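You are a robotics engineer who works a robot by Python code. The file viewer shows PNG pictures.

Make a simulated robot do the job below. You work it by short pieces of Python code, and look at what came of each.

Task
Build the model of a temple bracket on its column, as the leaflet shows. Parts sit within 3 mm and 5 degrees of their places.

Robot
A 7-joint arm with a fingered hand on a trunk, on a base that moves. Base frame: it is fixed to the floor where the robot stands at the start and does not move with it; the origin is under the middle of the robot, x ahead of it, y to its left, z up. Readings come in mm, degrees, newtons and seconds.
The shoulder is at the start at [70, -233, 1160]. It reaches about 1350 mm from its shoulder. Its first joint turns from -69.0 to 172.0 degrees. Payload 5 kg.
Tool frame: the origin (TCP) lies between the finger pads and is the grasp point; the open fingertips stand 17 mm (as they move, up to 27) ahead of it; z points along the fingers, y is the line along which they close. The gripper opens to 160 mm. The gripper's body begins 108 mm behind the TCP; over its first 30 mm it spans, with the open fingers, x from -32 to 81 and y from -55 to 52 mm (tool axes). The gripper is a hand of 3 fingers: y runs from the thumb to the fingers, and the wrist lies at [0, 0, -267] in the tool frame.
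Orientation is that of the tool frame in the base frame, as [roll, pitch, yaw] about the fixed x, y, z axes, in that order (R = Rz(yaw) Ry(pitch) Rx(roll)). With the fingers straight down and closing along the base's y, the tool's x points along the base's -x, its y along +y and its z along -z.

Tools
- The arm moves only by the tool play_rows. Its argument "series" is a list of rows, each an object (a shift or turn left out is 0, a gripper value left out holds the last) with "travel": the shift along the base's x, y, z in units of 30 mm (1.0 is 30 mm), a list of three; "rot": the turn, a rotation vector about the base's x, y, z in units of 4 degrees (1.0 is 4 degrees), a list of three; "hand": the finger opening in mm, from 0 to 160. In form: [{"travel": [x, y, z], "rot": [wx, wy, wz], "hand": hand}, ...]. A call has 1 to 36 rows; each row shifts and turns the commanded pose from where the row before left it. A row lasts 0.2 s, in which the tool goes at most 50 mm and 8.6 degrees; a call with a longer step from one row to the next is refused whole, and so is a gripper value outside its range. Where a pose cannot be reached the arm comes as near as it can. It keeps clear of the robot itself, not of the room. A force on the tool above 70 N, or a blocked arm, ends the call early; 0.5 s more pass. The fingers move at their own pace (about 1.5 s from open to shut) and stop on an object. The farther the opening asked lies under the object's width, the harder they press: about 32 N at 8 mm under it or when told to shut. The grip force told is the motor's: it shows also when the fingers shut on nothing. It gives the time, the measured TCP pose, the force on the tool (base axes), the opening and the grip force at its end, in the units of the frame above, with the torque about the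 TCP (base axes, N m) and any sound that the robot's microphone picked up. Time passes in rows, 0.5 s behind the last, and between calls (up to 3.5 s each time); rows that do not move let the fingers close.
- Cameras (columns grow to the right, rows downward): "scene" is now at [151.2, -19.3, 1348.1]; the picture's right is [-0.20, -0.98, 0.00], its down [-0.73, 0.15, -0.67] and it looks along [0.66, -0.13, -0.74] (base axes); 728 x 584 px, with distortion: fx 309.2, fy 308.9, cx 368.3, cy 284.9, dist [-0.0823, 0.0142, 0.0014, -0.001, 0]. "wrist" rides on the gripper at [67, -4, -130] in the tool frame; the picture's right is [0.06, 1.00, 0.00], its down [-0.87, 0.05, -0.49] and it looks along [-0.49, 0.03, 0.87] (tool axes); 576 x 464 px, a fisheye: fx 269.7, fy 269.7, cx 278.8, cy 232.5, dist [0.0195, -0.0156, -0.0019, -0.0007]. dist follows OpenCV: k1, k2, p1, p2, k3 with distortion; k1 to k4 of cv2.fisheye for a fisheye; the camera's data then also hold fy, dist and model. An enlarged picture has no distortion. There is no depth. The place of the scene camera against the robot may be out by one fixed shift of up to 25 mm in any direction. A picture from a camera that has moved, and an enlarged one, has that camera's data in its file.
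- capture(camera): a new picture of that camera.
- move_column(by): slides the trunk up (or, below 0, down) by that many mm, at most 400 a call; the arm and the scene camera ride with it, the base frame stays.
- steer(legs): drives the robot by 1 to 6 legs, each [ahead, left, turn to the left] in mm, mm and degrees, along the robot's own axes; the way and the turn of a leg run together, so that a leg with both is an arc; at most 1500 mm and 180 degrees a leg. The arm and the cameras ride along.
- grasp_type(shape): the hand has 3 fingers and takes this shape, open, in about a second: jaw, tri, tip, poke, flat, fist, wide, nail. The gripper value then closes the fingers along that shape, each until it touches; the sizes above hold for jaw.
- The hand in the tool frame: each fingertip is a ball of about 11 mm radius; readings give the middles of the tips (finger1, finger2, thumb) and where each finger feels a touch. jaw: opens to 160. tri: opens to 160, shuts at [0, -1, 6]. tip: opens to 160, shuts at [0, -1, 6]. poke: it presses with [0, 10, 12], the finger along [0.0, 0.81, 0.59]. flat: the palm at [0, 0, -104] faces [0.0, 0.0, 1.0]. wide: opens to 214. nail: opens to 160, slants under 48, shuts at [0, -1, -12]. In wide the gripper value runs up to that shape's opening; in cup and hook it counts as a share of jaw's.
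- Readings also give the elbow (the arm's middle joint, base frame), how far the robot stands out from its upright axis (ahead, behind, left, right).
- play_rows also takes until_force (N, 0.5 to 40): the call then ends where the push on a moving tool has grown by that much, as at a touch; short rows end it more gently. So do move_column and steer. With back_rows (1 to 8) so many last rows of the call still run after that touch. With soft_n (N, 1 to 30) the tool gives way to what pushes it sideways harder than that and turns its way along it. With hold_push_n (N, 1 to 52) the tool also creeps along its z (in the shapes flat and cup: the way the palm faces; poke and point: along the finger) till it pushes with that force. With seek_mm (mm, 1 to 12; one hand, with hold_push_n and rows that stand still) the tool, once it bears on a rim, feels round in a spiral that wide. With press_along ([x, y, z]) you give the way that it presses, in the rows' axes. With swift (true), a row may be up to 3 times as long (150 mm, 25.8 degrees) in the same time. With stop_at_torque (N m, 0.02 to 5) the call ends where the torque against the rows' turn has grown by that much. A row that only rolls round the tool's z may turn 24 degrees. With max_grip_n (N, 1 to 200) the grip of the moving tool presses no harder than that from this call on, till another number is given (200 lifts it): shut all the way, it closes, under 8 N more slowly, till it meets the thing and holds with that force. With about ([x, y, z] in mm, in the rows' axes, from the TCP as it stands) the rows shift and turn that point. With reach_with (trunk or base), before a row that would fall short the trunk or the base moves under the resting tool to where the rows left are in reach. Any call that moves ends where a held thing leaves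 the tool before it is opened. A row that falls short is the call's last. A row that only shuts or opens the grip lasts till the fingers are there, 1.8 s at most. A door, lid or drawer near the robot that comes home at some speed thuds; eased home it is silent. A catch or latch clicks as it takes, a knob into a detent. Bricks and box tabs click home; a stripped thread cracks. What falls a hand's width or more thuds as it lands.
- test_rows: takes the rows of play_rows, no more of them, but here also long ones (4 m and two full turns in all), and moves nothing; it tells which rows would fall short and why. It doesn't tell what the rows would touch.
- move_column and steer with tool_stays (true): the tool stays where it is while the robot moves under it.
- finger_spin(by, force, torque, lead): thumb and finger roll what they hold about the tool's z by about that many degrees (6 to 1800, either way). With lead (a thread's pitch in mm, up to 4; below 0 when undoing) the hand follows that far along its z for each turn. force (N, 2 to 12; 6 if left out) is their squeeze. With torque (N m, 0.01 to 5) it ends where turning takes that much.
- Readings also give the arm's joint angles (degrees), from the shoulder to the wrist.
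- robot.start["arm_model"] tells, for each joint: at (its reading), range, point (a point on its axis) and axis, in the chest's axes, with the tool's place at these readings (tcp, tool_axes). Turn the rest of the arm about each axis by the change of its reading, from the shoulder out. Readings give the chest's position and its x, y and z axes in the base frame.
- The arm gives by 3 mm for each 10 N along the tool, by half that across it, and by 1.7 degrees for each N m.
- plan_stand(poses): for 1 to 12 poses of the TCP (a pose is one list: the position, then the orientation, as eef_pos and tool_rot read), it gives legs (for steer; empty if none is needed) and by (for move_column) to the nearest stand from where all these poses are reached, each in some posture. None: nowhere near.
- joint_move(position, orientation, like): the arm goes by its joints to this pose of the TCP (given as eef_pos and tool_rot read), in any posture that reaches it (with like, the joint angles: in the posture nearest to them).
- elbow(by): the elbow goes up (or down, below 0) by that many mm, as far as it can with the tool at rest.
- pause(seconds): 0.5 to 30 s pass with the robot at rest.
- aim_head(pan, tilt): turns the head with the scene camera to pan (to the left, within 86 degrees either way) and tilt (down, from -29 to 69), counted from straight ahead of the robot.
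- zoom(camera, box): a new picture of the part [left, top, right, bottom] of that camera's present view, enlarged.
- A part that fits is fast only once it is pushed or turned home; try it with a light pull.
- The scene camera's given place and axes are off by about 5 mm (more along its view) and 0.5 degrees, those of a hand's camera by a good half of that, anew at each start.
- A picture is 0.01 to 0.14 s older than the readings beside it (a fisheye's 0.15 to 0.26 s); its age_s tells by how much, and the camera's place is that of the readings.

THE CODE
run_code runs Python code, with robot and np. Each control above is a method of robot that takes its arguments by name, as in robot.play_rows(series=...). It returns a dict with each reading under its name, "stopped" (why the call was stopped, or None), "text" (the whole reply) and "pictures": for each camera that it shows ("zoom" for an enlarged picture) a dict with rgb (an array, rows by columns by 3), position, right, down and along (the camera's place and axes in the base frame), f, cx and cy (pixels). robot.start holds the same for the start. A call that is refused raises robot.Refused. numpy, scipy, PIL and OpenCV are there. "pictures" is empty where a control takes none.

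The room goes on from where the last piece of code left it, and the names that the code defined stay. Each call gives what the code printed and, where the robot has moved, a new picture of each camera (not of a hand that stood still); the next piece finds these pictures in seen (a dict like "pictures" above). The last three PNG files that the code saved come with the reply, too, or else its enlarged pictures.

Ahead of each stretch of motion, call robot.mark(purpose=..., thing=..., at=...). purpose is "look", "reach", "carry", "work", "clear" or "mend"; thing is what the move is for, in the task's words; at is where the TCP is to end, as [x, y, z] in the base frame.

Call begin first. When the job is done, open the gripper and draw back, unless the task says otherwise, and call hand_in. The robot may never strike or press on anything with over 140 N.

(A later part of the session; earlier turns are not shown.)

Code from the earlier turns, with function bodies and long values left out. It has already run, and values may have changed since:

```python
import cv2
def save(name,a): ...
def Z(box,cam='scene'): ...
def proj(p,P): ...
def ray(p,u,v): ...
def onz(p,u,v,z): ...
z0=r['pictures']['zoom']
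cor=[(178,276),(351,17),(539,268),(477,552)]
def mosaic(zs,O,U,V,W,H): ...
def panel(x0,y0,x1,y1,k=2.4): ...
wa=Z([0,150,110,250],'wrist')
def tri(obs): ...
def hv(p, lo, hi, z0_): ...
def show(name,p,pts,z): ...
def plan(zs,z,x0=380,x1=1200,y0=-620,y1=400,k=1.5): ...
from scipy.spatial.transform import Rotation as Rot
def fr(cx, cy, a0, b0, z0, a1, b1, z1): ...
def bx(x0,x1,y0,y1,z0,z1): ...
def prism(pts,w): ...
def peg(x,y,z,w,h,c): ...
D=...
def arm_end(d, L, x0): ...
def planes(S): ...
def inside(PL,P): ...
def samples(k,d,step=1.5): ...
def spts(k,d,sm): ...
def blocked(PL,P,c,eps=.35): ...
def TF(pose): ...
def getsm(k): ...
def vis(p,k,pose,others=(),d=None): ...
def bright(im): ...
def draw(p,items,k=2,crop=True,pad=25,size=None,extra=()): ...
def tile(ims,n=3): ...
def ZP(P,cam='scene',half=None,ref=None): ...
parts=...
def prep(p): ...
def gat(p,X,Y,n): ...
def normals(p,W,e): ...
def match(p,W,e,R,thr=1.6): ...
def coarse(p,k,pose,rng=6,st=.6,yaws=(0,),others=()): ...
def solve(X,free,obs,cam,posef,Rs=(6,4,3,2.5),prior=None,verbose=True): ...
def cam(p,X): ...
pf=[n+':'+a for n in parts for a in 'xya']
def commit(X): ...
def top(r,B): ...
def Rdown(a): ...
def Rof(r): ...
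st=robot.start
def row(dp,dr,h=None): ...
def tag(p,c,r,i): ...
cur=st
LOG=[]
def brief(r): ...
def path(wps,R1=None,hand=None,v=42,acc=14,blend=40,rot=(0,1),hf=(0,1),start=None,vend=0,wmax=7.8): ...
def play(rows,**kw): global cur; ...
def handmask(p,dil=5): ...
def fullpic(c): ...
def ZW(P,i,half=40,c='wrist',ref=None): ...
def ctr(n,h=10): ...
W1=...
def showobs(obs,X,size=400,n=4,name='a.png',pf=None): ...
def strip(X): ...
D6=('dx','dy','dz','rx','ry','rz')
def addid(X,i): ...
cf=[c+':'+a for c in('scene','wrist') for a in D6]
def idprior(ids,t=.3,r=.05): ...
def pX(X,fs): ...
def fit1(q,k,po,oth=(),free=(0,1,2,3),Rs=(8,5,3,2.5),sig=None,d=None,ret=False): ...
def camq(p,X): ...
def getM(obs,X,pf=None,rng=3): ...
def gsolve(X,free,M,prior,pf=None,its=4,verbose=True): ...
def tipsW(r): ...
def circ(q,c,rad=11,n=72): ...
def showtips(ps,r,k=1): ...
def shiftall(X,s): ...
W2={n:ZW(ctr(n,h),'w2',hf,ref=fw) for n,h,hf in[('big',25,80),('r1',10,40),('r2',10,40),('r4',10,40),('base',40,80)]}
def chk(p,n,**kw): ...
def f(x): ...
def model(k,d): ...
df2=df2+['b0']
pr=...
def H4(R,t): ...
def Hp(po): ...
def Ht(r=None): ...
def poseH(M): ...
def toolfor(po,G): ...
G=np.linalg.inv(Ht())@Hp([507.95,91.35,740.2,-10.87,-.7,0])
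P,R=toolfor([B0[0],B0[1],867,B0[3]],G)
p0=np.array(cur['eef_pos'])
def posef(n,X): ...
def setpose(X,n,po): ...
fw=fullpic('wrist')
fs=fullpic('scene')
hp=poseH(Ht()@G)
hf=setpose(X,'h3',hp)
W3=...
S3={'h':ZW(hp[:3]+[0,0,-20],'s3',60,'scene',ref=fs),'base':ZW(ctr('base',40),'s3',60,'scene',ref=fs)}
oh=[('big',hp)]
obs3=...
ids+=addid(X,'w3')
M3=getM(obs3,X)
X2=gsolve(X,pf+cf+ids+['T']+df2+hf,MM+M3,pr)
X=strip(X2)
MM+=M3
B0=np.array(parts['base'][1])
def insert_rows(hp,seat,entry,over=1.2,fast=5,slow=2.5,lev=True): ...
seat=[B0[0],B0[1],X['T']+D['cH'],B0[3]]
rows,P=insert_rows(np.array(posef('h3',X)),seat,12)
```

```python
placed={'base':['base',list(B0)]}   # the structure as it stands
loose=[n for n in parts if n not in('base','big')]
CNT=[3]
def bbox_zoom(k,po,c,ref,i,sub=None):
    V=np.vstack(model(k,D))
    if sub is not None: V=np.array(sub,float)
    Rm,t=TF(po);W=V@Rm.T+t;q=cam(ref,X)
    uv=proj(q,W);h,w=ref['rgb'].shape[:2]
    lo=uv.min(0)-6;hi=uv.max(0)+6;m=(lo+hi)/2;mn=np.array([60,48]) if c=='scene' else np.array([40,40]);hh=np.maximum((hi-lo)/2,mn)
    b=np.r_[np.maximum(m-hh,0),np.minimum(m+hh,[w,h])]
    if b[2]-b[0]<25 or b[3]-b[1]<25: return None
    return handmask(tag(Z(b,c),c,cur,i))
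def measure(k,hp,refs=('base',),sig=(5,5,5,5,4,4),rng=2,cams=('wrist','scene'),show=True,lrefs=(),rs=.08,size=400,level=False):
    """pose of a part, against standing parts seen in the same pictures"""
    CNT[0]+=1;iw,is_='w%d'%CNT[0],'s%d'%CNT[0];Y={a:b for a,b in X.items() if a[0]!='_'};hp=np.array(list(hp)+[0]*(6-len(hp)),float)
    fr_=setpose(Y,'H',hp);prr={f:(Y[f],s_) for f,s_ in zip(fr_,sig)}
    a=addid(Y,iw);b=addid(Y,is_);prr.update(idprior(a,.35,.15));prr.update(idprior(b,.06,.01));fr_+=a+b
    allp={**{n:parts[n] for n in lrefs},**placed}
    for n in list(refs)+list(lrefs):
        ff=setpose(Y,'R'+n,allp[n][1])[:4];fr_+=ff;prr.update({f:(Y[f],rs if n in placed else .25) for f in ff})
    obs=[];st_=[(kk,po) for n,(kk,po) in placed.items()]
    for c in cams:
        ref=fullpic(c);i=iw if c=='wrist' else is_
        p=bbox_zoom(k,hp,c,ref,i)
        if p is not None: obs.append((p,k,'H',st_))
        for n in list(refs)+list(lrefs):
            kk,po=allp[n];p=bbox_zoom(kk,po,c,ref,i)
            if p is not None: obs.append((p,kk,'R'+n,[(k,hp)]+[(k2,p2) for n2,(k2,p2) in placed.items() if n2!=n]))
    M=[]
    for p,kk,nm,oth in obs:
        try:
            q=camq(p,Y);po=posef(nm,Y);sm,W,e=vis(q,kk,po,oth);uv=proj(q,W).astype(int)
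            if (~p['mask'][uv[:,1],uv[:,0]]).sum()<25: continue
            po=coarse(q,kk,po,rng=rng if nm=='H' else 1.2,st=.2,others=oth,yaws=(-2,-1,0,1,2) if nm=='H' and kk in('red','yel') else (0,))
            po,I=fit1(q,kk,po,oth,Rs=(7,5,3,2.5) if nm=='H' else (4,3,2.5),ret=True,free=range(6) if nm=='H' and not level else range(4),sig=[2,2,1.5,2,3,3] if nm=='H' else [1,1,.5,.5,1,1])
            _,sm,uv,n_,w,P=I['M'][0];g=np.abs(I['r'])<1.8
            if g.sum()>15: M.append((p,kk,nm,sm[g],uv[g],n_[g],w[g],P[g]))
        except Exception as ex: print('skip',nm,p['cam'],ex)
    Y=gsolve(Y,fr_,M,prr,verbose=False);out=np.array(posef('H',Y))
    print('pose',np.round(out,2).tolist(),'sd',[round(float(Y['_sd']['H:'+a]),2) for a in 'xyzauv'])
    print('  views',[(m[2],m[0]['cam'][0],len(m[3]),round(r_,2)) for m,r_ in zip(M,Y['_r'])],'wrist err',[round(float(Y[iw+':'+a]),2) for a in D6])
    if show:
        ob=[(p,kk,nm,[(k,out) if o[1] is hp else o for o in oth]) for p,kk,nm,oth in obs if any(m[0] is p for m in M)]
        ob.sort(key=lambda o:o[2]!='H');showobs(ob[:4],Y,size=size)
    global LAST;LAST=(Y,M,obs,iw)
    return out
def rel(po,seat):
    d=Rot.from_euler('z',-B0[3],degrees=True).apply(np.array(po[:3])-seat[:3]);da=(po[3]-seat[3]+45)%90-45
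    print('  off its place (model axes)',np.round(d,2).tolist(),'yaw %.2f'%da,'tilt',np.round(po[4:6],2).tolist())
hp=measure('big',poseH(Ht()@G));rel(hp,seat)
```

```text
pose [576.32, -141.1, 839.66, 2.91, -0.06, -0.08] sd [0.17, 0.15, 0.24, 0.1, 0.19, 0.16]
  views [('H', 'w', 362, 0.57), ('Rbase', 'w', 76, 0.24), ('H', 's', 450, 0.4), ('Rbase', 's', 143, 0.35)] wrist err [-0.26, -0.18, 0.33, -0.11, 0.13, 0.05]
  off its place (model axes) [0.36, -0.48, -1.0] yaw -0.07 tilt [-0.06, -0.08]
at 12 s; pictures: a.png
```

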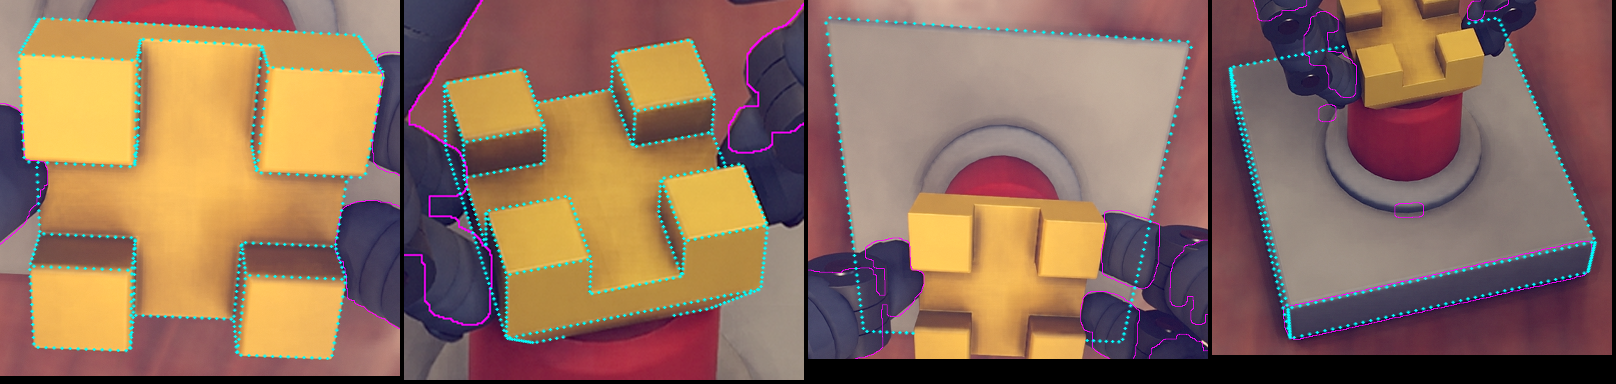

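```python
def grasp_pose(n,off=0,h=21,flip=False,tipz=5.5):
    k,po=parts[n];a=po[3]+(180 if flip else 0);a=(a+180)%360-180
    d=np.array([np.cos(np.radians(a)),np.sin(np.radians(a)),0])
    return np.array(po[:3])+d*off+[0,0,h+tipz],a
p0=np.array(cur['eef_pos'])
for n,off,a_add in [('g1',29,0),('g1',29,-180),('r5',0,0),('r5',0,180),('r6',0,0),('r7',0,0),('r8',0,0),('g3',29,0),('g2',29,0),('bs',38,0),('bs',38,180),('gl',29,0),('y2',0,0),('m2',0,0)]:
    P,a=grasp_pose(n,off,21 if n[0]!='r' else 14,flip=bool(a_add))
    a2=a if a>-120 else a+360
    r=robot.test_rows(series=[row([0,0,60],[0,0,0]),row(P+[0,0,160]-p0-[0,0,60],[0,0,np.radians(a2-2.6)]),row([0,0,-160],[0,0,0])])
    print(n,P,round(a2),r['text'].split('\n')[0])
```

```text
g1 [ 436.3 -327.   766.7] 75 would fall short: row 2, 3 (row 2: joint 3, 4 at its end (1 is at the shoulder); short by 60.0 mm and 19.0 degrees; the last pose is in reach with the trunk moved by 50.0 mm; with reach_with the robot looks for a place from which the rows are in reach)
g1 [ 421.8 -383.2  766.7] -105 would fall short: row 2, 3 (row 2: joint 3, 4 at its end (1 is at the shoulder); short by 96.0 mm and 36.0 degrees; the last pose is in reach with the trunk moved by 50.0 mm; with reach_with the robot looks for a place from which the rows are in reach)
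r5 [ 368.4 -375.3  759.7] -34 would fall short: row 2, 3 (row 2: joint 3, 4 at its end (1 is at the shoulder); short by 167.0 mm and 20.0 degrees; the last pose is in reach with the trunk moved by 150.0 mm; with reach_with the robot looks for a place from which the rows are in reach)
r5 [ 368.4 -375.3  759.7] 146 would fall short: row 2, 3 (row 2: joint 3, 4 at its end (1 is at the shoulder); short by 153.0 mm and 70.0 degrees; the last pose is in reach with the trunk moved by 150.0 mm; with reach_with the robot looks for a place from which the rows are in reach)
r6 [ 507.8 -419.9  759.7] 66 every row is in reach
r7 [ 632.4 -480.4  759.7] -13 every row is in reach
r8 [ 971.2 -538.5  759.7] 74 every row is in reach
g3 [1058.9 -113.3  766.7] -14 every row is in reach
g2 [872.  204.9 766.7] -13 every row is in reach
bs [ 990.6 -426.2  766.7] -14 every row is in reach
bs [ 916.8 -408.1  766.7] 166 every row is in reach
gl [ 847.4 -206.   766.7] 75 every row is in reach
y2 [905.6 -82.2 766.7] 27 every row is in reach
m2 [ 621.4 -378.2  766.7] -23 every row is in reach
at 12 s; pictures: scene, wrist
```

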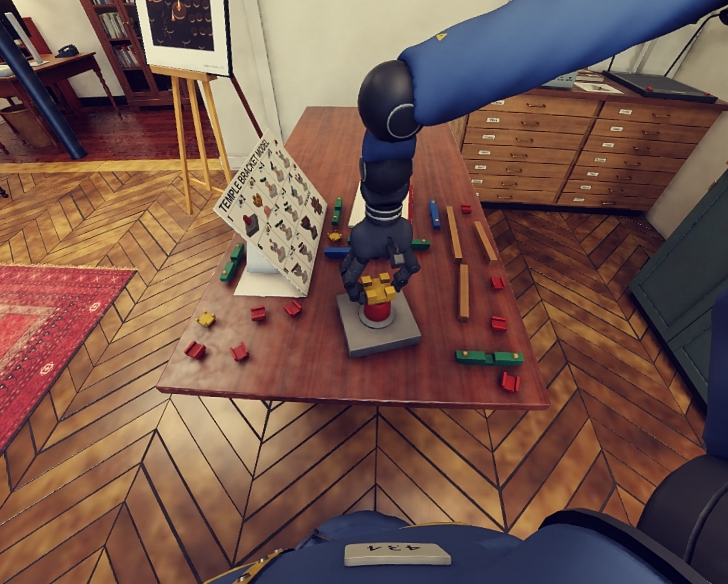

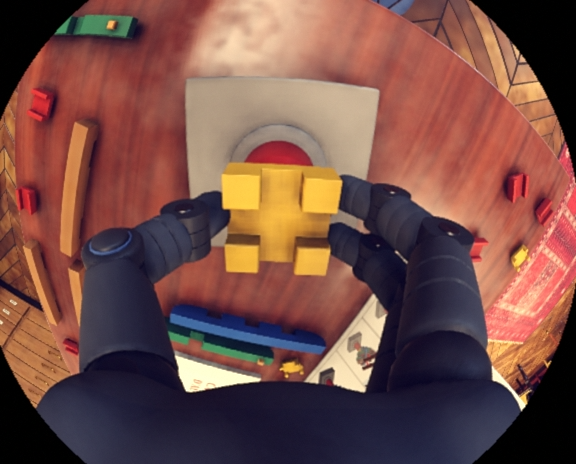

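```python
r3_=LOG[2];Hi=np.linalg.inv(Ht(r3_))
fw3=tag(dict(fw),'wrist',r3_,'w3');qs=cam(S3['h'],X);qw=cam(fw3,X)
for nm,a,b in [('f1 distal',(228,268),(390,188)),('f1 mid',(197,185),(452,229)),('th distal',(521,173),(183,208)),('th mid',(597,78),(112,240))]:
    P,e=tri([(qs,*a),(qw,*b)]);print(nm,(Hi@np.r_[P,1])[:3],e)
zc0=cam(z0,X);rays=[ray(zc0,*c) for c in cor]
BL=onz(zc0,*cor[3],X['T']+2);BR=onz(zc0,*cor[2],X['T']+2);e=(BR-BL)/np.linalg.norm(BR-BL)
TL,TR=top(rays[0],BL),top(rays[1],BR);nl=np.array([-e[1],e[0],0]);el=e.copy()
print(BL,BR,TL,TR,(TL-BL)@nl,(TR-BL)@nl)
for n in('g3','y2','g2','r1','r2','y1'): po=parts[n][1];print(n,np.array(po),'along %.0f off %.1f'%((np.array(po[:3])-BL)@el,(np.array(po[:3])-BL)@nl))
save('a.png',bright(ZW(np.array(cur['eef_pos'])+[0,0,130],None,110,'scene')['rgb']))
```

```text
f1 distal [ 25.4  54.9 -13. ] [0.7 0.7]
f1 mid [ 27.1  64.6 -55.3] [0.1 0.1]
th distal [ 11.  -46.  -18.3] [0.1 0.1]
th mid [ 12.6 -65.6 -55.6] [1.6 1.6]
[690.8  15.6 742.2] [1098.5  -79.4  742.2] [ 725.5  164.4 1001.4] [1132.7   67.1 1004. ] 152.71696106737585 150.438435032917
g3 [1030.7 -106.3  740.2  -13.9] along 359 off -41.6
y2 [905.6 -82.2 740.2  26.6] along 231 off -46.5
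g2 [843.8 211.5 740.2 -13.2] along 104 off 225.5
r1 [648.5 133.7 740.2  96.4] along -68 off 105.4
r2 [647.4  51.  740.2  32. ] along -50 off 24.6
y1 [656.1 258.7 740.2 -35.3] along -89 off 228.8
at 12 s; pictures: a.png
```

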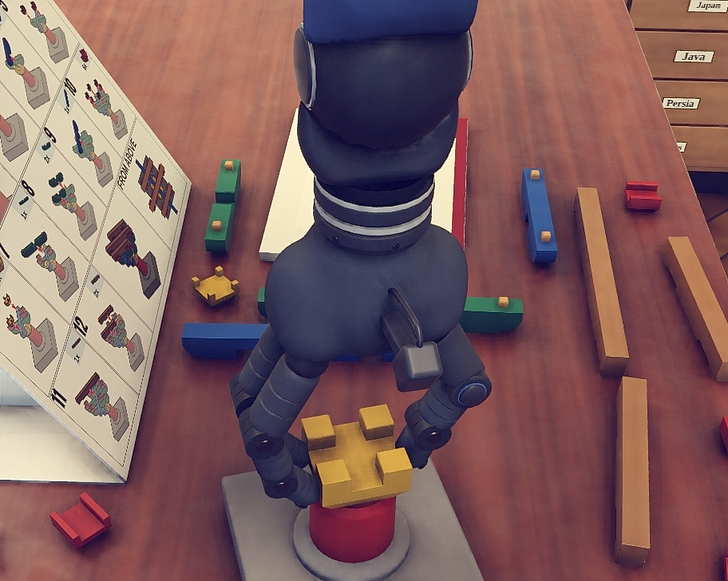

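```python
ZERO=lambda h=None:row([0,0,0],[0,0,0],h)
def release(thing,op,up=None):
    robot.mark(purpose='clear',thing=thing,at=list(cur['eef_pos']))
    return play([ZERO(op)])
P,a=grasp_pose('g3',29,21.5);p0=np.array(cur['eef_pos'])
hov=P+[0,0,55]
release('big yellow block',68)
rows=path([p0+[0,0,75],[P[0]-30,P[1]-12,915],hov],Rdown(a),hand=30,hf=(.12,1),v=46,acc=11,blend=60,rot=(.12,.9))
print(len(rows),robot.test_rows(series=rows)['text'])
robot.mark(purpose='reach',thing='short green arm',at=hov.tolist())
r=play(rows)
```

```text
t 12.8 pos [574.1, -141.9, 865.5] rot [179.3, 0.3, -177.4] F [0.5, -0.2, -0.5] M [0.0, -0.01, 0.02] w 67.6 grip 0.0 stopped: None
   tips [[14.9, 43.3, 5.7], [-14.5, 44.2, 5.9], [-0.7, -46.1, 5.3]] j [122.9, 34.5, -122.3, 131.3, -62.9, 11.7, 89.5] elbow [480.7, -525.5, 1403.9] chest [5.1, -4.5, 1159.4]
   {'mean force': [-0.18, 0.0, 0.38], "joints allow a turn about the tool's z of": [80.0, -260.0]}
17 every row is in reach
fingertips at the last pose, as now bent (base frame): [[1054.0, -67.0, 815.0], [1083.0, -74.0, 815.0], [1047.0, -158.0, 817.0]]
t 17.2 pos [1058.8, -113.0, 820.9] rot [-179.9, -0.4, 166.1] F [0.2, -0.6, -0.9] M [-0.01, 0.05, -0.01] w 30.8 grip 0.1 stopped: None
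   tips [[15.2, 24.4, 6.4], [-14.8, 25.0, 5.7], [-0.8, -27.5, 4.9]] j [103.0, 1.0, -137.8, 39.5, -66.7, 44.2, 56.1] elbow [624.6, -216.1, 1258.3] chest [7.8, -2.4, 1157.6]
   {"joints allow a turn about the tool's z of": [130.0, -230.0]}
at 17 s; pictures: scene, wrist
```

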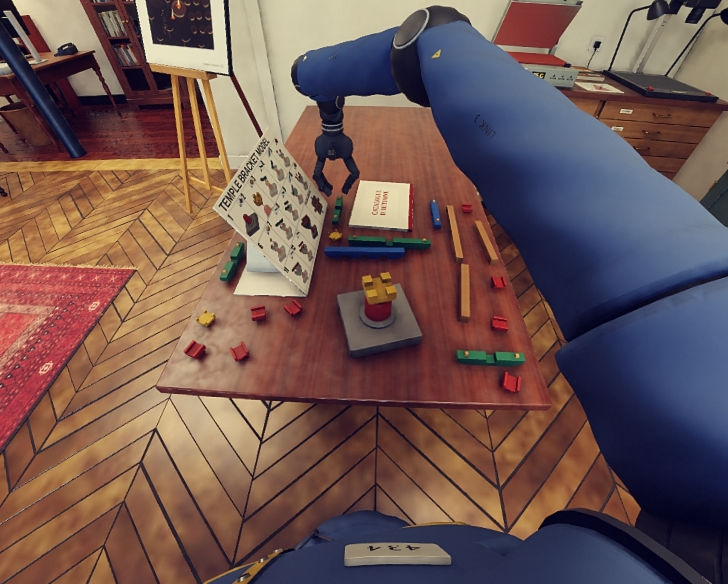

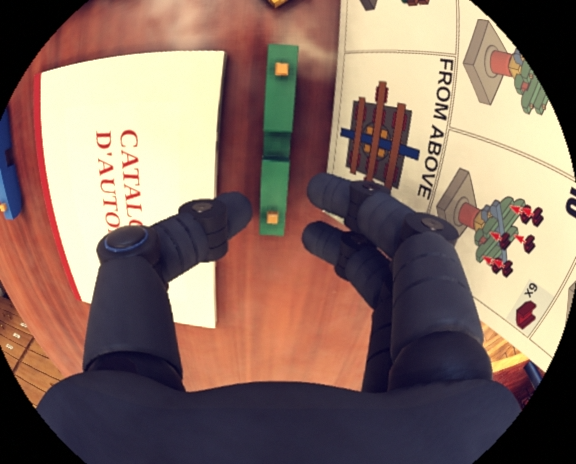

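```python
placed['big']=['big',[hp[0],hp[1],hp[2],hp[3]]];loose=[n for n in loose]
fw=fullpic('wrist');fs=fullpic('scene')
W4={'g3':bbox_zoom('gs',parts['g3'][1],'wrist',fw,'w4')}
S4={'g3':ZW(ctr('g3',60),'s4',60,'scene',ref=fs),'big':ZW(ctr('base',110),'s4',60,'scene',ref=fs)}
q=camq(W4['g3'],X);po,I=fit1(q,'gs',coarse(q,'gs',parts['g3'][1],rng=4,st=.4),ret=True);print(np.round(po[:4]-parts['g3'][1],2).tolist(),I['med'],I['sd'])
q2=camq(S4['big'],X);pb,I=fit1(q2,'big',placed['big'][1],free=(0,1,3),ret=True);rel(pb,seat)
save('a.png',tile([draw(q,[('gs',po)],size=570),bright(S4['g3']['rgb']),draw(q2,[('big',pb)],size=500)],3))
save('b.png',tile([Z([330,30,440,220],'wrist')['rgb'],Z([440,0,560,130],'wrist')['rgb'],Z([430,160,560,340],'wrist')['rgb']],3))
```

```text
[-0.23, -2.66, -0.66, 0.01] 0.23116187224082113 [0.1 0.1 0.3 0.1]
  off its place (model axes) [0.42, -0.41, -1.0] yaw -0.15 tilt [0.0, 0.0]
at 17 s; pictures: a.png, b.png
```

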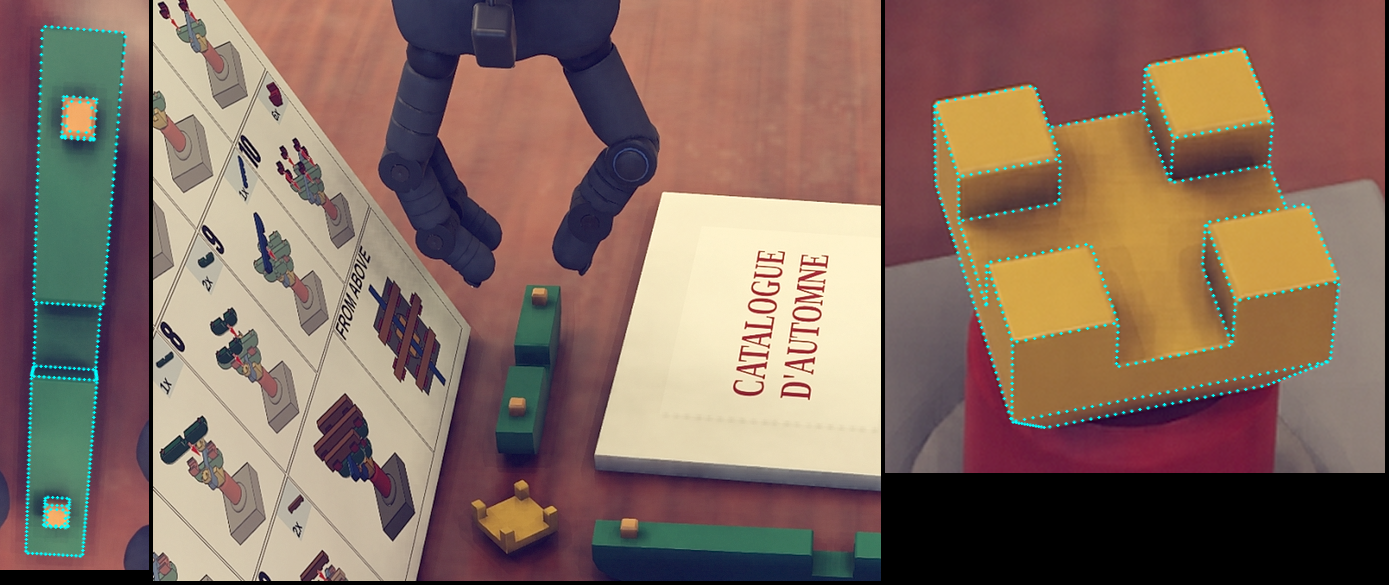

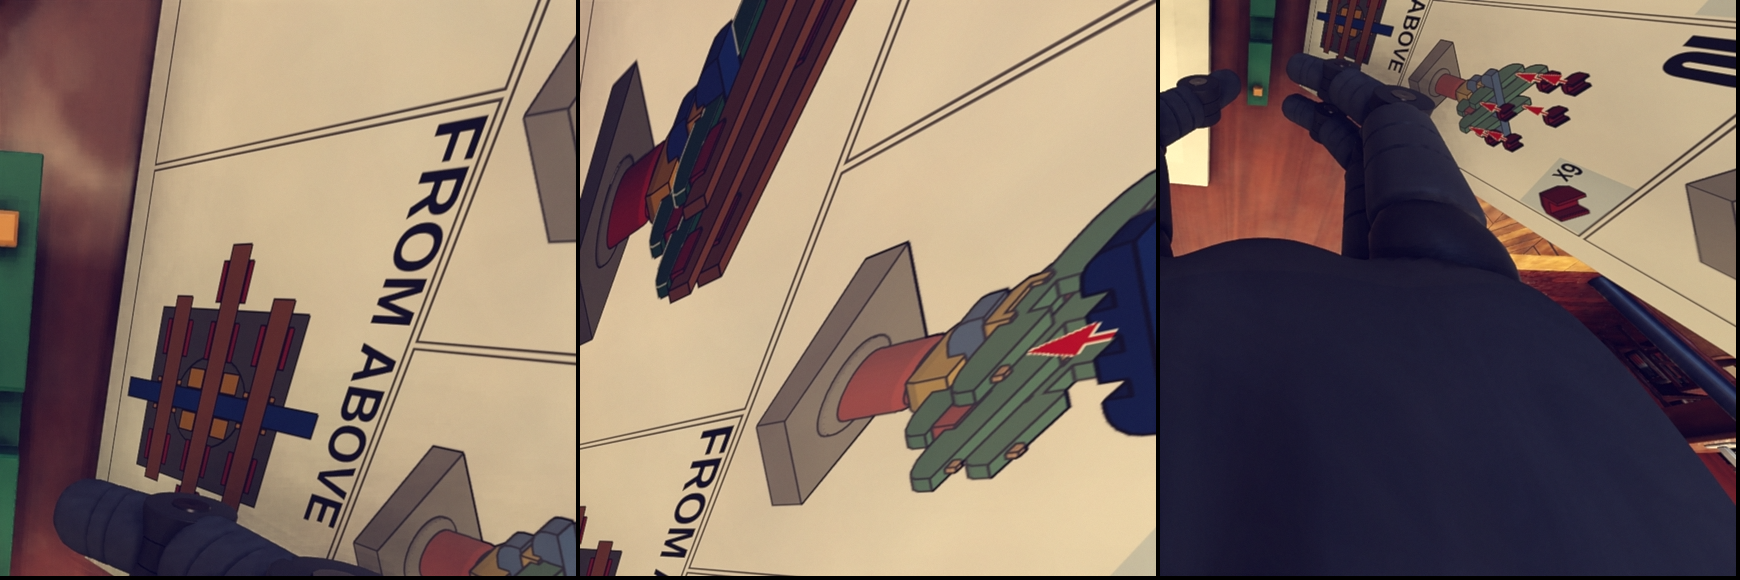

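```python
def grasp_from(po,off,h,a,tipz=5.5,side=0):
    d=np.array([np.cos(np.radians(a)),np.sin(np.radians(a)),0]);s_=np.array([-d[1],d[0],0])
    return np.array([po[0],po[1],po[2]])+d*off+s_*side+[0,0,h+tipz]
pg=po.copy();pg[2]=(pg[2]+X['T'])/2
P=grasp_from(pg,29,21.5,pg[3],side=.3);print(P)
robot.mark(purpose='reach',thing='short green arm',at=P.tolist())
rows=path([P+[0,0,30],P],Rdown(pg[3]),v=18,acc=7,blend=15,rot=(0,.5))+[ZERO(8)]
r=play(rows,max_grip_n=16)
```

```text
[1058.7 -115.6  766.9]
t 19.8 pos [1059.0, -117.7, 767.2] rot [-179.9, 0.0, 166.1] F [-0.4, 1.0, -0.4] M [0.0, -0.01, 0.0] w 17.8 grip 16.2 stopped: None
   tips [[14.9, 19.1, 6.2], [-14.9, 18.8, 6.1], [-0.5, -19.4, 4.1]] j [98.2, 1.8, -133.0, 37.0, -68.0, 38.1, 53.7] elbow [629.6, -218.9, 1217.2] chest [7.6, -2.7, 1159.7]
   {'touch': [[15.4, 9.3, 6.0], [-14.6, 10.4, 5.2], [-0.4, -9.5, 4.4]], "joints allow a turn about the tool's z of": [130.0, -240.0]}
at 20 s; pictures: scene, wrist
```

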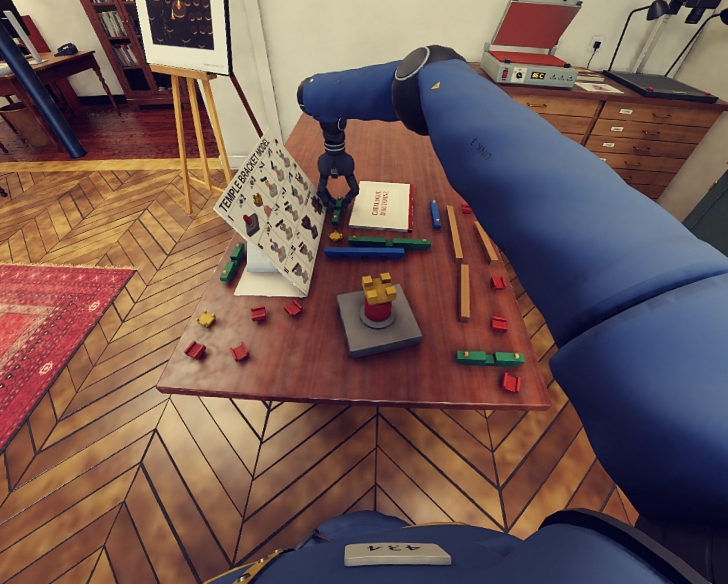

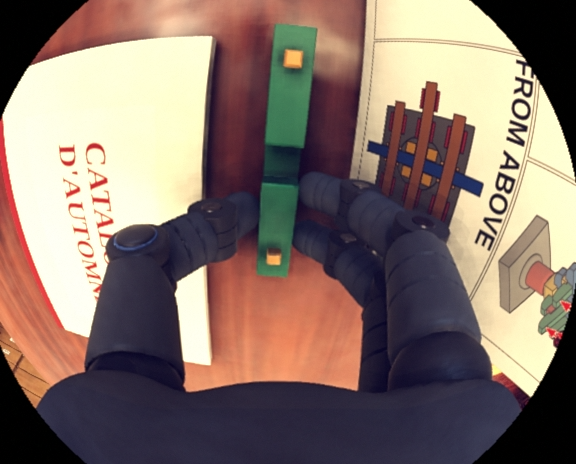

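```python
def inhand(k,guess,rng=4,level=False):
    """pose of the held part in the tool frame, from the hand camera"""
    fw=fullpic('wrist');p=bbox_zoom(k,guess,'wrist',fw,None);q=camq(p,X)
    po=coarse(q,k,list(guess),rng=rng,st=.3,yaws=(-3,-1.5,0,1.5,3) if k in('red','yel') else (-.7,0,.7))
    po,I=fit1(q,k,po,free=range(4 if level else 6),ret=True,sig=[5,5,2,5,3,3]);Gm=np.linalg.inv(Ht())@Hp(po)
    print('in hand: pose',np.round(po,2).tolist(),'in tool',Gm[:3,3],'n',I['n'],'med %.2f'%I['med'],'sd',np.round(I['sd'],2).tolist())
    save('c.png',draw(q,[(k,po)],size=450));return Gm,po
G,po=inhand('gs',pg+[0,-2,0,0,0,0])
bg=np.array(placed['big'][1]);bg[3]=2.85;placed['big'][1]=list(bg)
def at(dx,dy,z,da=0,ref=None):
    ref=bg if ref is None else ref
    d=Rot.from_euler('z',ref[3],degrees=True).apply([dx,dy,0]);return np.array([ref[0]+d[0],ref[1]+d[1],z,ref[3]+da])
seat=at(0,0,bg[2]+D['gF'])
P,R=toolfor(seat+[0,0,21,0],G);print(P,R.as_euler('xyz',degrees=True))
p0=np.array(cur['eef_pos'])
rows=path([p0+[0,-2,90],[P[0]+130,P[1],945],[P[0]+10,P[1],945],P],R,v=42,acc=10,blend=60,rot=(.2,.9))
print(len(rows),robot.test_rows(series=rows)['text'])
robot.mark(purpose='carry',thing='short green arm',at=P.tolist())
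r=play(rows)
hp=measure('gs',poseH(Ht()@G),refs=('big','base'));rel(hp,seat)
```

```text
in hand: pose [1031.28, -109.68, 739.92, -15.43, 0.14, 0.01] in tool [28.8  1.2 27.3] n 309 med 0.22 sd [0.14, 0.34, 0.25, 0.08, 0.77, 0.33]
[ 605.2 -140.   911.9] [-179.8    0.  -175.6]
17 every row is in reach
fingertips at the last pose, as now bent (base frame): [[588.0, -121.0, 906.0], [618.0, -119.0, 906.0], [606.0, -157.0, 908.0]]
t 24.2 pos [603.1, -139.4, 911.8] rot [-180.0, 0.0, -175.8] F [-0.2, 0.1, 0.4] M [-0.01, 0.03, 0.01] w 18.1 grip 16.1 stopped: None
   tips [[14.9, 19.1, 6.2], [-14.9, 18.8, 6.1], [-0.5, -19.4, 4.1]] j [123.7, 34.7, -117.5, 126.9, -68.2, 17.4, 84.7] elbow [478.5, -527.9, 1410.9] chest [5.6, -4.4, 1158.5]
   {'touch': [[15.5, 10.8, 5.9], [-14.7, 9.7, 4.8], [-0.2, -10.5, 3.8]], "joints allow a turn about the tool's z of": [90.0, -260.0]}
pose [575.07, -139.55, 885.57, 3.28, -1.03, -0.25] sd [0.12, 0.18, 0.17, 0.07, 0.4, 0.14]
  views [('H', 'w', 295, 0.42), ('Rbig', 'w', 201, 0.42), ('Rbase', 'w', 105, 0.33), ('H', 's', 346, 0.52), ('Rbig', 's', 307, 0.36), ('Rbase', 's', 154, 0.32)] wrist err [-0.26, 0.08, 0.26, -0.09, 0.06, -0.06]
  off its place (model axes) [-1.17, 1.61, 22.0] yaw 0.43 tilt [-1.03, -0.25]
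at 24 s; pictures: scene, wrist, c.png, a.png
```

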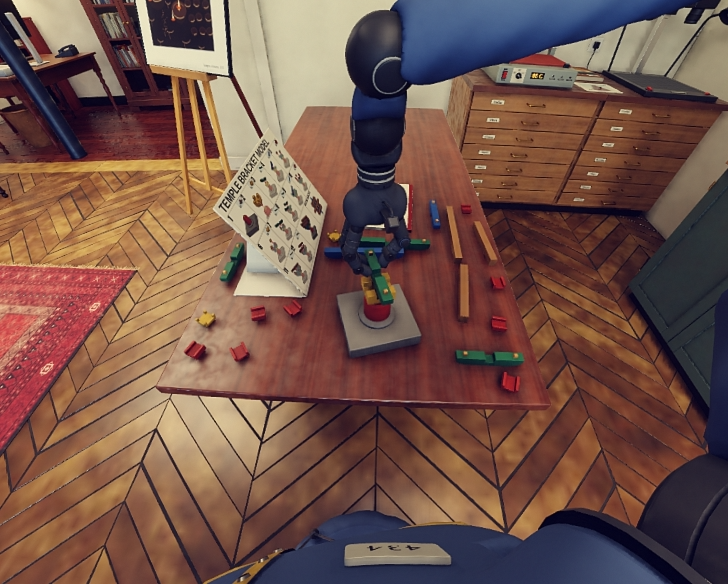

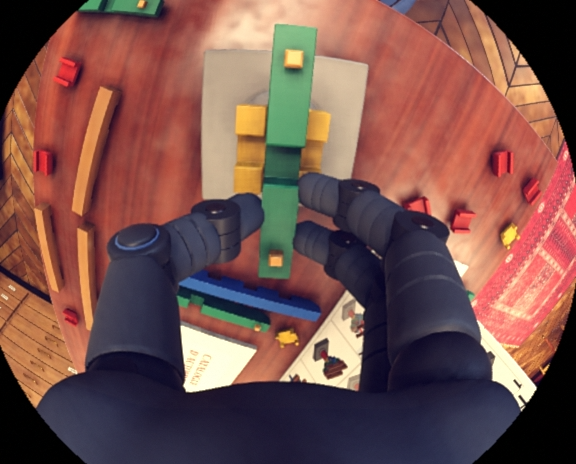

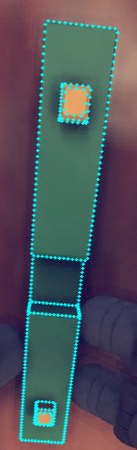

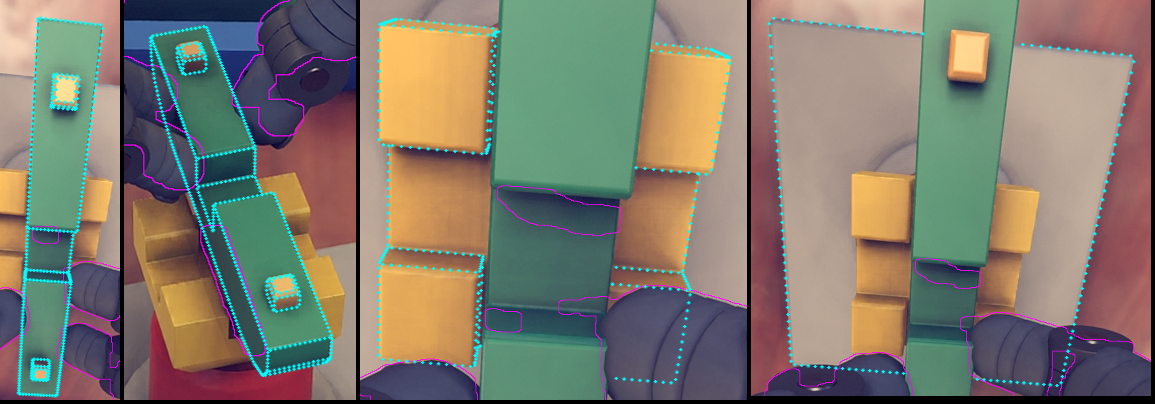

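```python
def handmask(p,dil=5):
    im=cv2.GaussianBlur(p['rgb'].astype(np.float32),(0,0),1.5)+4;R,G_,B=im[...,0],im[...,1],im[...,2]
    if p['cam']=='wrist': m=(B>R*1.08)&(B<R*2.1)&(G_>R*.85)&(G_<B*.95)&(G_<R*1.38)&(B-R<55)
    else: m=(B>R*.98)&(B<R*1.7)&(G_>R*.85)&(G_<B*1.08)&(G_<R*1.2)&(im.max(2)<85)
    m=cv2.morphologyEx(m.astype(np.uint8),cv2.MORPH_CLOSE,np.ones((3,3),np.uint8))
    m=cv2.morphologyEx(m,cv2.MORPH_OPEN,np.ones((11,11),np.uint8))
    m=cv2.morphologyEx(m,cv2.MORPH_CLOSE,np.ones((15,15),np.uint8))
    p['mask']=cv2.dilate(m,cv2.getStructuringElement(cv2.MORPH_ELLIPSE,(2*dil+1,2*dil+1)))>0;return p
def lineup(hp,seat,gap,thing,tilt=1.):
    Gm=np.linalg.inv(Ht())@Hp(hp);P,R=toolfor(list(seat+[0,0,gap,0])+list(np.array(hp[4:6])*(1-tilt)),Gm)
    d=P-np.array(cur['eef_pos']);rv=(R*Rof(cur).inv()).as_rotvec();n=max(2,int(np.ceil(abs(d[2])/6)))
    w=np.r_[np.ones(n-1),0]/(n-1)
    print('line up by',np.round(d,2).tolist(),np.round(np.degrees(rv),2).tolist())
    robot.mark(purpose='carry',thing=thing,at=P.tolist())
    play([row([d[0]*a,d[1]*a,d[2]/n],rv*a) for a in w]);return Gm
G=lineup(hp,seat,14.5,'short green arm',tilt=.7)
hp=measure('gs',poseH(Ht()@G),refs=('big','base'),size=520);rel(hp,seat)
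```

```text
line up by [1.35, -2.08, -7.6] [0.71, 0.21, -0.43]
t 25.1 pos [606.7, -140.0, 903.9] rot [179.5, 0.1, -176.3] F [1.1, -0.7, 0.1] M [0.0, 0.0, -0.01] w 18.1 grip 15.8 stopped: None
   tips [[14.9, 19.1, 6.2], [-14.9, 18.8, 6.1], [-0.5, -19.4, 4.1]] j [123.0, 35.3, -117.7, 126.9, -67.8, 16.5, 84.7] elbow [480.6, -530.3, 1405.5] chest [5.6, -4.3, 1158.5]
   {'touch': [[15.3, 10.6, 5.8], [-15.2, 9.7, 5.4], [0.4, -10.2, 4.2]], "joints allow a turn about the tool's z of": [90.0, -260.0]}
pose [577.65, -141.42, 877.32, 2.81, -0.4, -0.64] sd [0.11, 0.14, 0.17, 0.07, 0.3, 0.13]
  views [('H', 'w', 307, 0.4), ('Rbig', 'w', 244, 0.63), ('Rbase', 'w', 100, 0.77), ('H', 's', 419, 0.46), ('Rbig', 's', 304, 0.46), ('Rbase', 's', 154, 0.29)] wrist err [0.6, 0.09, 0.77, 0.03, 0.07, -0.09]
  off its place (model axes) [1.31, -0.39, 13.75] yaw -0.04 tilt [-0.4, -0.64]
at 25 s; pictures: scene, wrist, a.png
```

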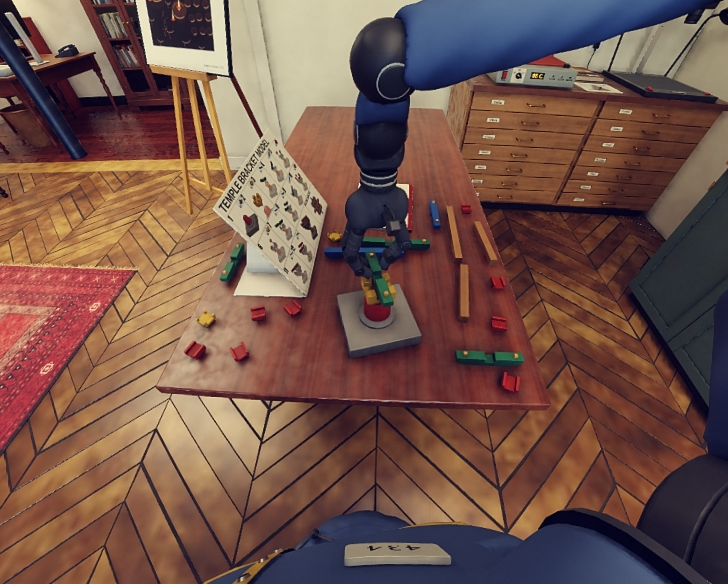

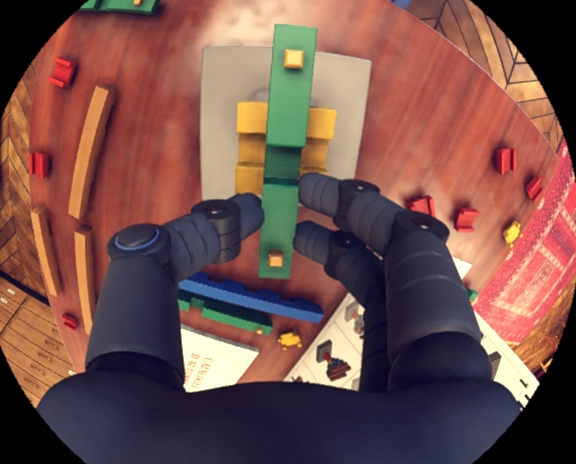

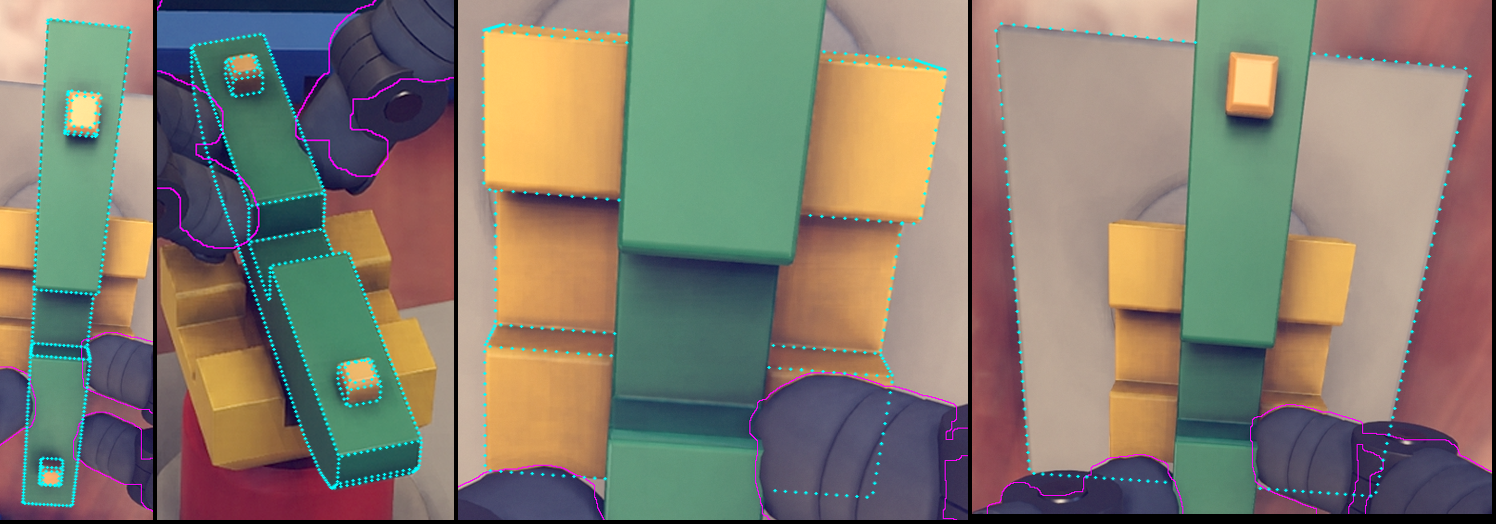

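```python
for p in [wa,W1['big'],W2['big'],W3['h'],W4['g3'],LAST[2][0][0]]:
    print(np.round(p['Rt'].T@(p['position']-p['tcp']),2).tolist(),np.round(p['Rt'].T@p['along'],4).tolist())
for i in range(2):
    r_=robot.capture(camera='wrist');print({k:v for k,v in r_.items() if k not in('pictures',)},r_['pictures']['wrist']['position'])
print(np.round(G[:3,3],2).tolist(),np.round((np.linalg.inv(Ht())@Hp(hp))[:3,3],2).tolist())
```

```text
[65.93, -3.2, -128.89] [-0.4909, 0.0304, 0.8706]
[65.78, -4.95, -129.18] [-0.4926, 0.0297, 0.8697]
[65.94, -3.23, -129.84] [-0.4904, 0.0319, 0.871]
[64.69, -3.39, -129.19] [-0.4909, 0.0304, 0.8707]
[65.79, -3.61, -129.14] [-0.4914, 0.0308, 0.8703]
[66.96, -4.15, -128.96] [-0.4916, 0.0301, 0.8704]
{'stopped': None, 'text': 'taken', 'taken': ''} [ 540.  -149.6 1032.7]
{'stopped': None, 'text': 'taken', 'taken': ''} [ 540.  -149.6 1032.7]
[27.96, 1.9, 26.23] [29.13, 0.23, 26.54]
at 25 s; pictures: none, as the robot has not moved
```

```python
# tool pose from the hand camera's pose (less noisy than the TCP reading)
_ps=[wa,W1['big'],W2['big'],W3['h'],W4['g3'],LAST[2][0][0]]
def camH(p):
    A=np.array([p['right'],p['down'],p['along']]).T;u,_,vt=np.linalg.svd(A);return H4(u@vt,p['position'])
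_m=[np.linalg.inv(H4(p['Rt'],p['tcp']))@camH(p) for p in _ps]
MOUNT=H4(Rot.from_matrix([m[:3,:3] for m in _m]).mean().as_matrix(),np.mean([m[:3,3] for m in _m],0))
def sync():
    global cur
    p=robot.capture(camera='wrist')['pictures']['wrist'];M=camH(p)@np.linalg.inv(MOUNT)
    cur=dict(cur);cur['raw']=cur.get('raw',(cur['eef_pos'],cur['tool_rot']));cur['eef_pos']=[round(float(v),2) for v in M[:3,3]];cur['tool_rot']=[round(float(v),3) for v in Rot.from_matrix(M[:3,:3]).as_euler('xyz',degrees=True)]
sync();print(cur['eef_pos'],cur['tool_rot'],cur['raw'])
def play(rows,**kw):
    global cur
    p0=np.array(cur['eef_pos']);R0=Rof(cur)
    r=robot.play_rows(series=rows,**kw);cur=r;sync();LOG.append({k:v for k,v in cur.items() if k!='pictures'})
    for w in rows: p0=p0+np.array(w['travel'])*30;R0=Rot.from_rotvec(np.radians(np.array(w['rot'])*4))*R0
    r=cur
    print('t %.1f'%r['time'],'pos',r['eef_pos'],'rot',r['tool_rot'],'miss',np.round(r['eef_pos']-p0,2).tolist(),np.round(np.degrees((Rof(r)*R0.inv()).as_rotvec()),2).tolist(),'F',r['wrist_force'],r.get('mean force',''),'M',r['moment'],'w',r['width'],'grip',r['finger_force'],'stopped:',r['stopped'])
    print('   tips',r['fingertips'],'touch',r.get('touch'),'j',r['joint angles'],{k:v for k,v in r.items() if k not in st and k not in('text','touch','raw','mean force') and not k.startswith('joints')})
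    return r
_idp=idprior
def idprior(ids,t=.3,r=.05): return _idp(ids,*((.6,.2) if t==.35 else (t,r)))
def lower(hp,seat,gap,thing,entry,tilt=.7,force=4,step=2.2,nc=None,lat=1.):
    Gm=np.linalg.inv(Ht())@Hp(hp);s=seat+[0,0,gap,0];s[:2]=hp[:2]+(s[:2]-hp[:2])*lat
    P,R=toolfor(list(s)+list(np.array(hp[4:6])*(1-tilt)),Gm)
    d=P-np.array(cur['eef_pos']);rv=(R*Rof(cur).inv()).as_rotvec();free=max(hp[2]-seat[2]-entry,0)
    first=-min(free*.5,2.5);n=int(np.ceil(abs(d[2]-first)/step))
    print('lower by',np.round(d,2).tolist(),np.round(np.degrees(rv),2).tolist())
    robot.mark(purpose='carry',thing=thing,at=P.tolist())
    play([row([d[0],d[1],first],rv)]+[row([0,0,(d[2]-first)/n],[0,0,0])]*n,until_force=force);return Gm
G=lower(hp,seat,3.3,'short green arm',12)
hp=measure('gs',poseH(Ht()@G),refs=('big','base'),size=520);rel(hp,seat)
```

```text
[605.67, -140.53, 903.68] [179.564, 0.123, -176.241] ([606.7, -140.0, 903.9], [179.5, 0.1, -176.3])
lower by [-1.11, 0.22, -10.67] [0.26, 0.46, 0.04]
t 27.1 pos [604.86, -140.21, 895.25] rot [179.265, -0.532, -176.284] miss [0.3, 0.1, 2.24] [-0.0, 0.21, -0.08] F [1.0, -0.7, 1.7]  M [-0.01, -0.02, 0.0] w 17.9 grip 16.0 stopped: stopped in row 6: the force on the tool changed by as much as was asked; the commanded pose now lies on the row's line, as far along as the tool got
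   tips [[14.9, 19.1, 6.2], [-14.9, 18.8, 6.1], [0.6, -18.2, 4.2]] touch [[14.3, 11.8, 8.0], [-14.9, 9.3, 5.9], [-0.1, -10.3, 4.5]] j [122.2, 35.2, -118.2, 126.8, -67.2, 16.0, 84.7] {'stopped in row 6': "the force on the tool changed by as much as was asked; the commanded pose now lies on the row's line, as far along as the tool got"}
pose [576.13, -140.92, 867.55, 2.65, -1.51, -0.64] sd [0.12, 0.11, 0.18, 0.06, 0.23, 0.13]
  views [('H', 'w', 421, 0.46), ('Rbig', 'w', 212, 0.45), ('Rbase', 'w', 109, 0.2), ('H', 's', 393, 0.3), ('Rbig', 's', 288, 0.39), ('Rbase', 's', 156, 0.4)] wrist err [-0.05, 0.24, -0.49, 0.03, 0.01, 0.09]
  off its place (model axes) [-0.18, 0.19, 3.98] yaw -0.20 tilt [-1.51, -0.64]
at 27 s; pictures: scene, wrist, a.png
```

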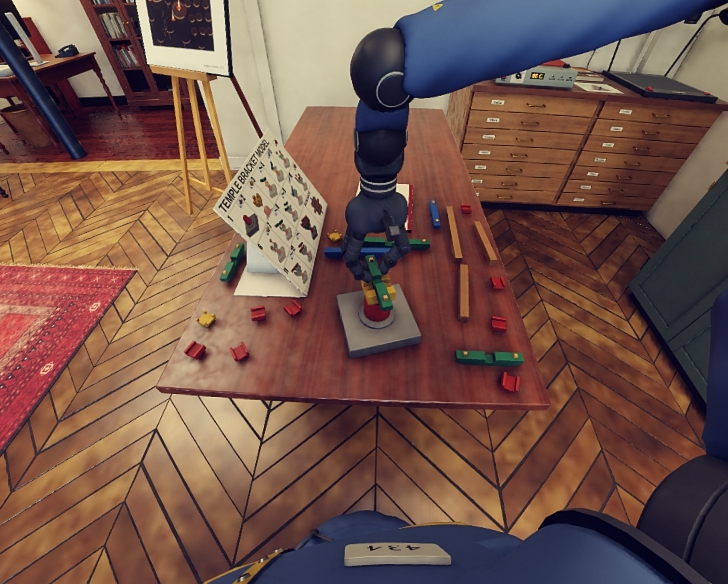

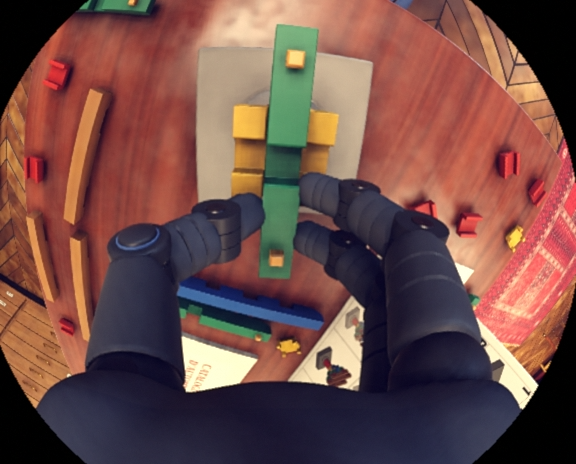

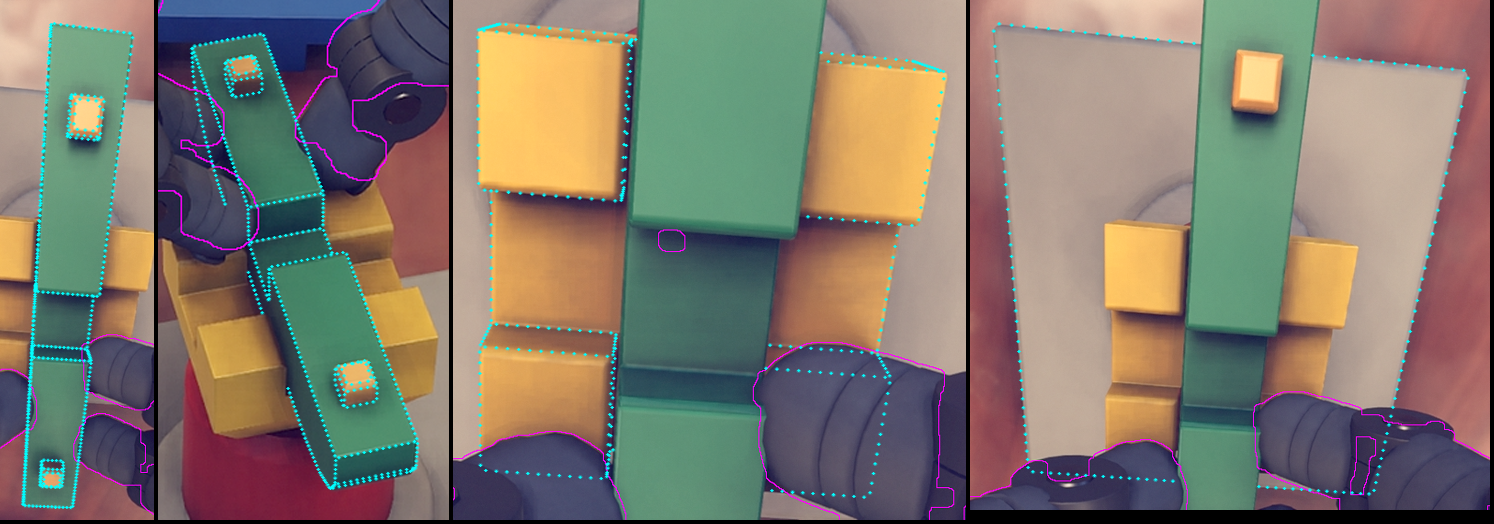

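```python
def transit(P,a,hand,zc,thing,purpose='reach',up=None,via=(),v=46,R=None,test=True,end=(),hf=(.12,1),rot=None,**kw):
    """up, across at height zc, down to P"""
    p0=np.array(cur['eef_pos']);P=np.array(P,float);d=P-p0;d[2]=0;L=np.linalg.norm(d);u=d/L
    w=[np.r_[p0[:2],max(zc if up is None else up,p0[2]+25)]]+[np.array(x,float) for x in via]+[np.r_[P[:2],max(zc,P[2]+15)],P]
    l0=w[0][2]-p0[2];l1=w[-2][2]-P[2];tot=l0+l1+L
    rot=rot or (min(l0*.55,60)/tot,1-min(l1*.6,70)/tot)
    rows=path(w,R if R is not None else Rdown(a),hand=hand,hf=hf,v=v,acc=11,blend=70,rot=rot)+list(end)
    t=robot.test_rows(series=rows[:36])['text'].split('\n')[0];print(len(rows),'rows;',t)
    assert t.startswith('every row') and len(rows)<=36
    robot.mark(purpose=purpose,thing=thing,at=P.tolist())
    return play(rows,**kw)
release('short green arm',30)
P,a=grasp_pose('bs',39,21.5);P[1]-=1.5
r=transit(P+[0,0,40],a,32,940,'short blue arm')
g=measure('gs',seat,refs=('big',),cams=('scene',),sig=(2,2,.05,2,.05,.05),level=True);rel(g,seat)
fw=fullpic('wrist');W5={n:bbox_zoom(parts[n][0],parts[n][1],'wrist',fw,'w5') for n in('bs','r8')}
for n in W5:
    q=camq(W5[n],X);po_,I=fit1(q,parts[n][0],coarse(q,*parts[n],rng=4,st=.4),ret=True,sig=[9,9,1,9,1,1]);print(n,np.round(po_[:4]-parts[n][1],2).tolist(),I['n'],I['med'])
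    if n=='bs': pg=po_
```

```text
t 29.1 pos [604.97, -140.63, 895.32] rot [179.224, -0.569, -176.289] miss [0.11, -0.42, 0.07] [0.04, 0.04, -0.01] F [1.0, 0.0, 0.4] [0.02, 0.07, 1.36] M [0.02, -0.02, 0.0] w 30.3 grip 0.0 stopped: None
   tips [[14.5, 26.1, 6.5], [-14.9, 25.1, 5.2], [0.2, -27.1, 5.6]] touch [[9.4, 24.7, 18.6], None, None] j [122.2, 35.2, -118.2, 126.8, -67.3, 16.0, 84.6] {}
18 rows; every row is in reach
t 33.6 pos [990.02, -426.93, 808.12] rot [-179.961, 0.279, 166.602] miss [-1.6, 1.02, 0.92] [-0.1, -0.26, 0.42] F [-1.0, -0.3, 0.5]  M [-0.02, 0.03, 0.01] w 31.7 grip 0.0 stopped: None
   tips [[14.5, 26.1, 6.5], [-14.9, 26.2, 5.4], [0.4, -28.3, 5.0]] touch None j [106.3, 29.1, -130.4, 57.6, -69.0, 28.4, 42.4] {}
pose [577.34, -141.06, 863.57, 2.68, 0.0, -0.01] sd [0.18, 0.1, 0.05, 0.07, 0.05, 0.05]
  views [('H', 's', 449, 0.23), ('Rbig', 's', 333, 0.6)] wrist err [0.0, 0.0, 0.0, 0.0, 0.0, 0.0]
  off its place (model axes) [1.02, -0.01, 0.0] yaw -0.17 tilt [0.0, -0.01]
bs [-1.63, -2.5, 1.76, -0.07] 288 0.1818045053468333
r8 [-0.83, -3.23, 1.23, 0.01] 202 0.303003644674059
at 34 s; pictures: scene, wrist, a.png
```

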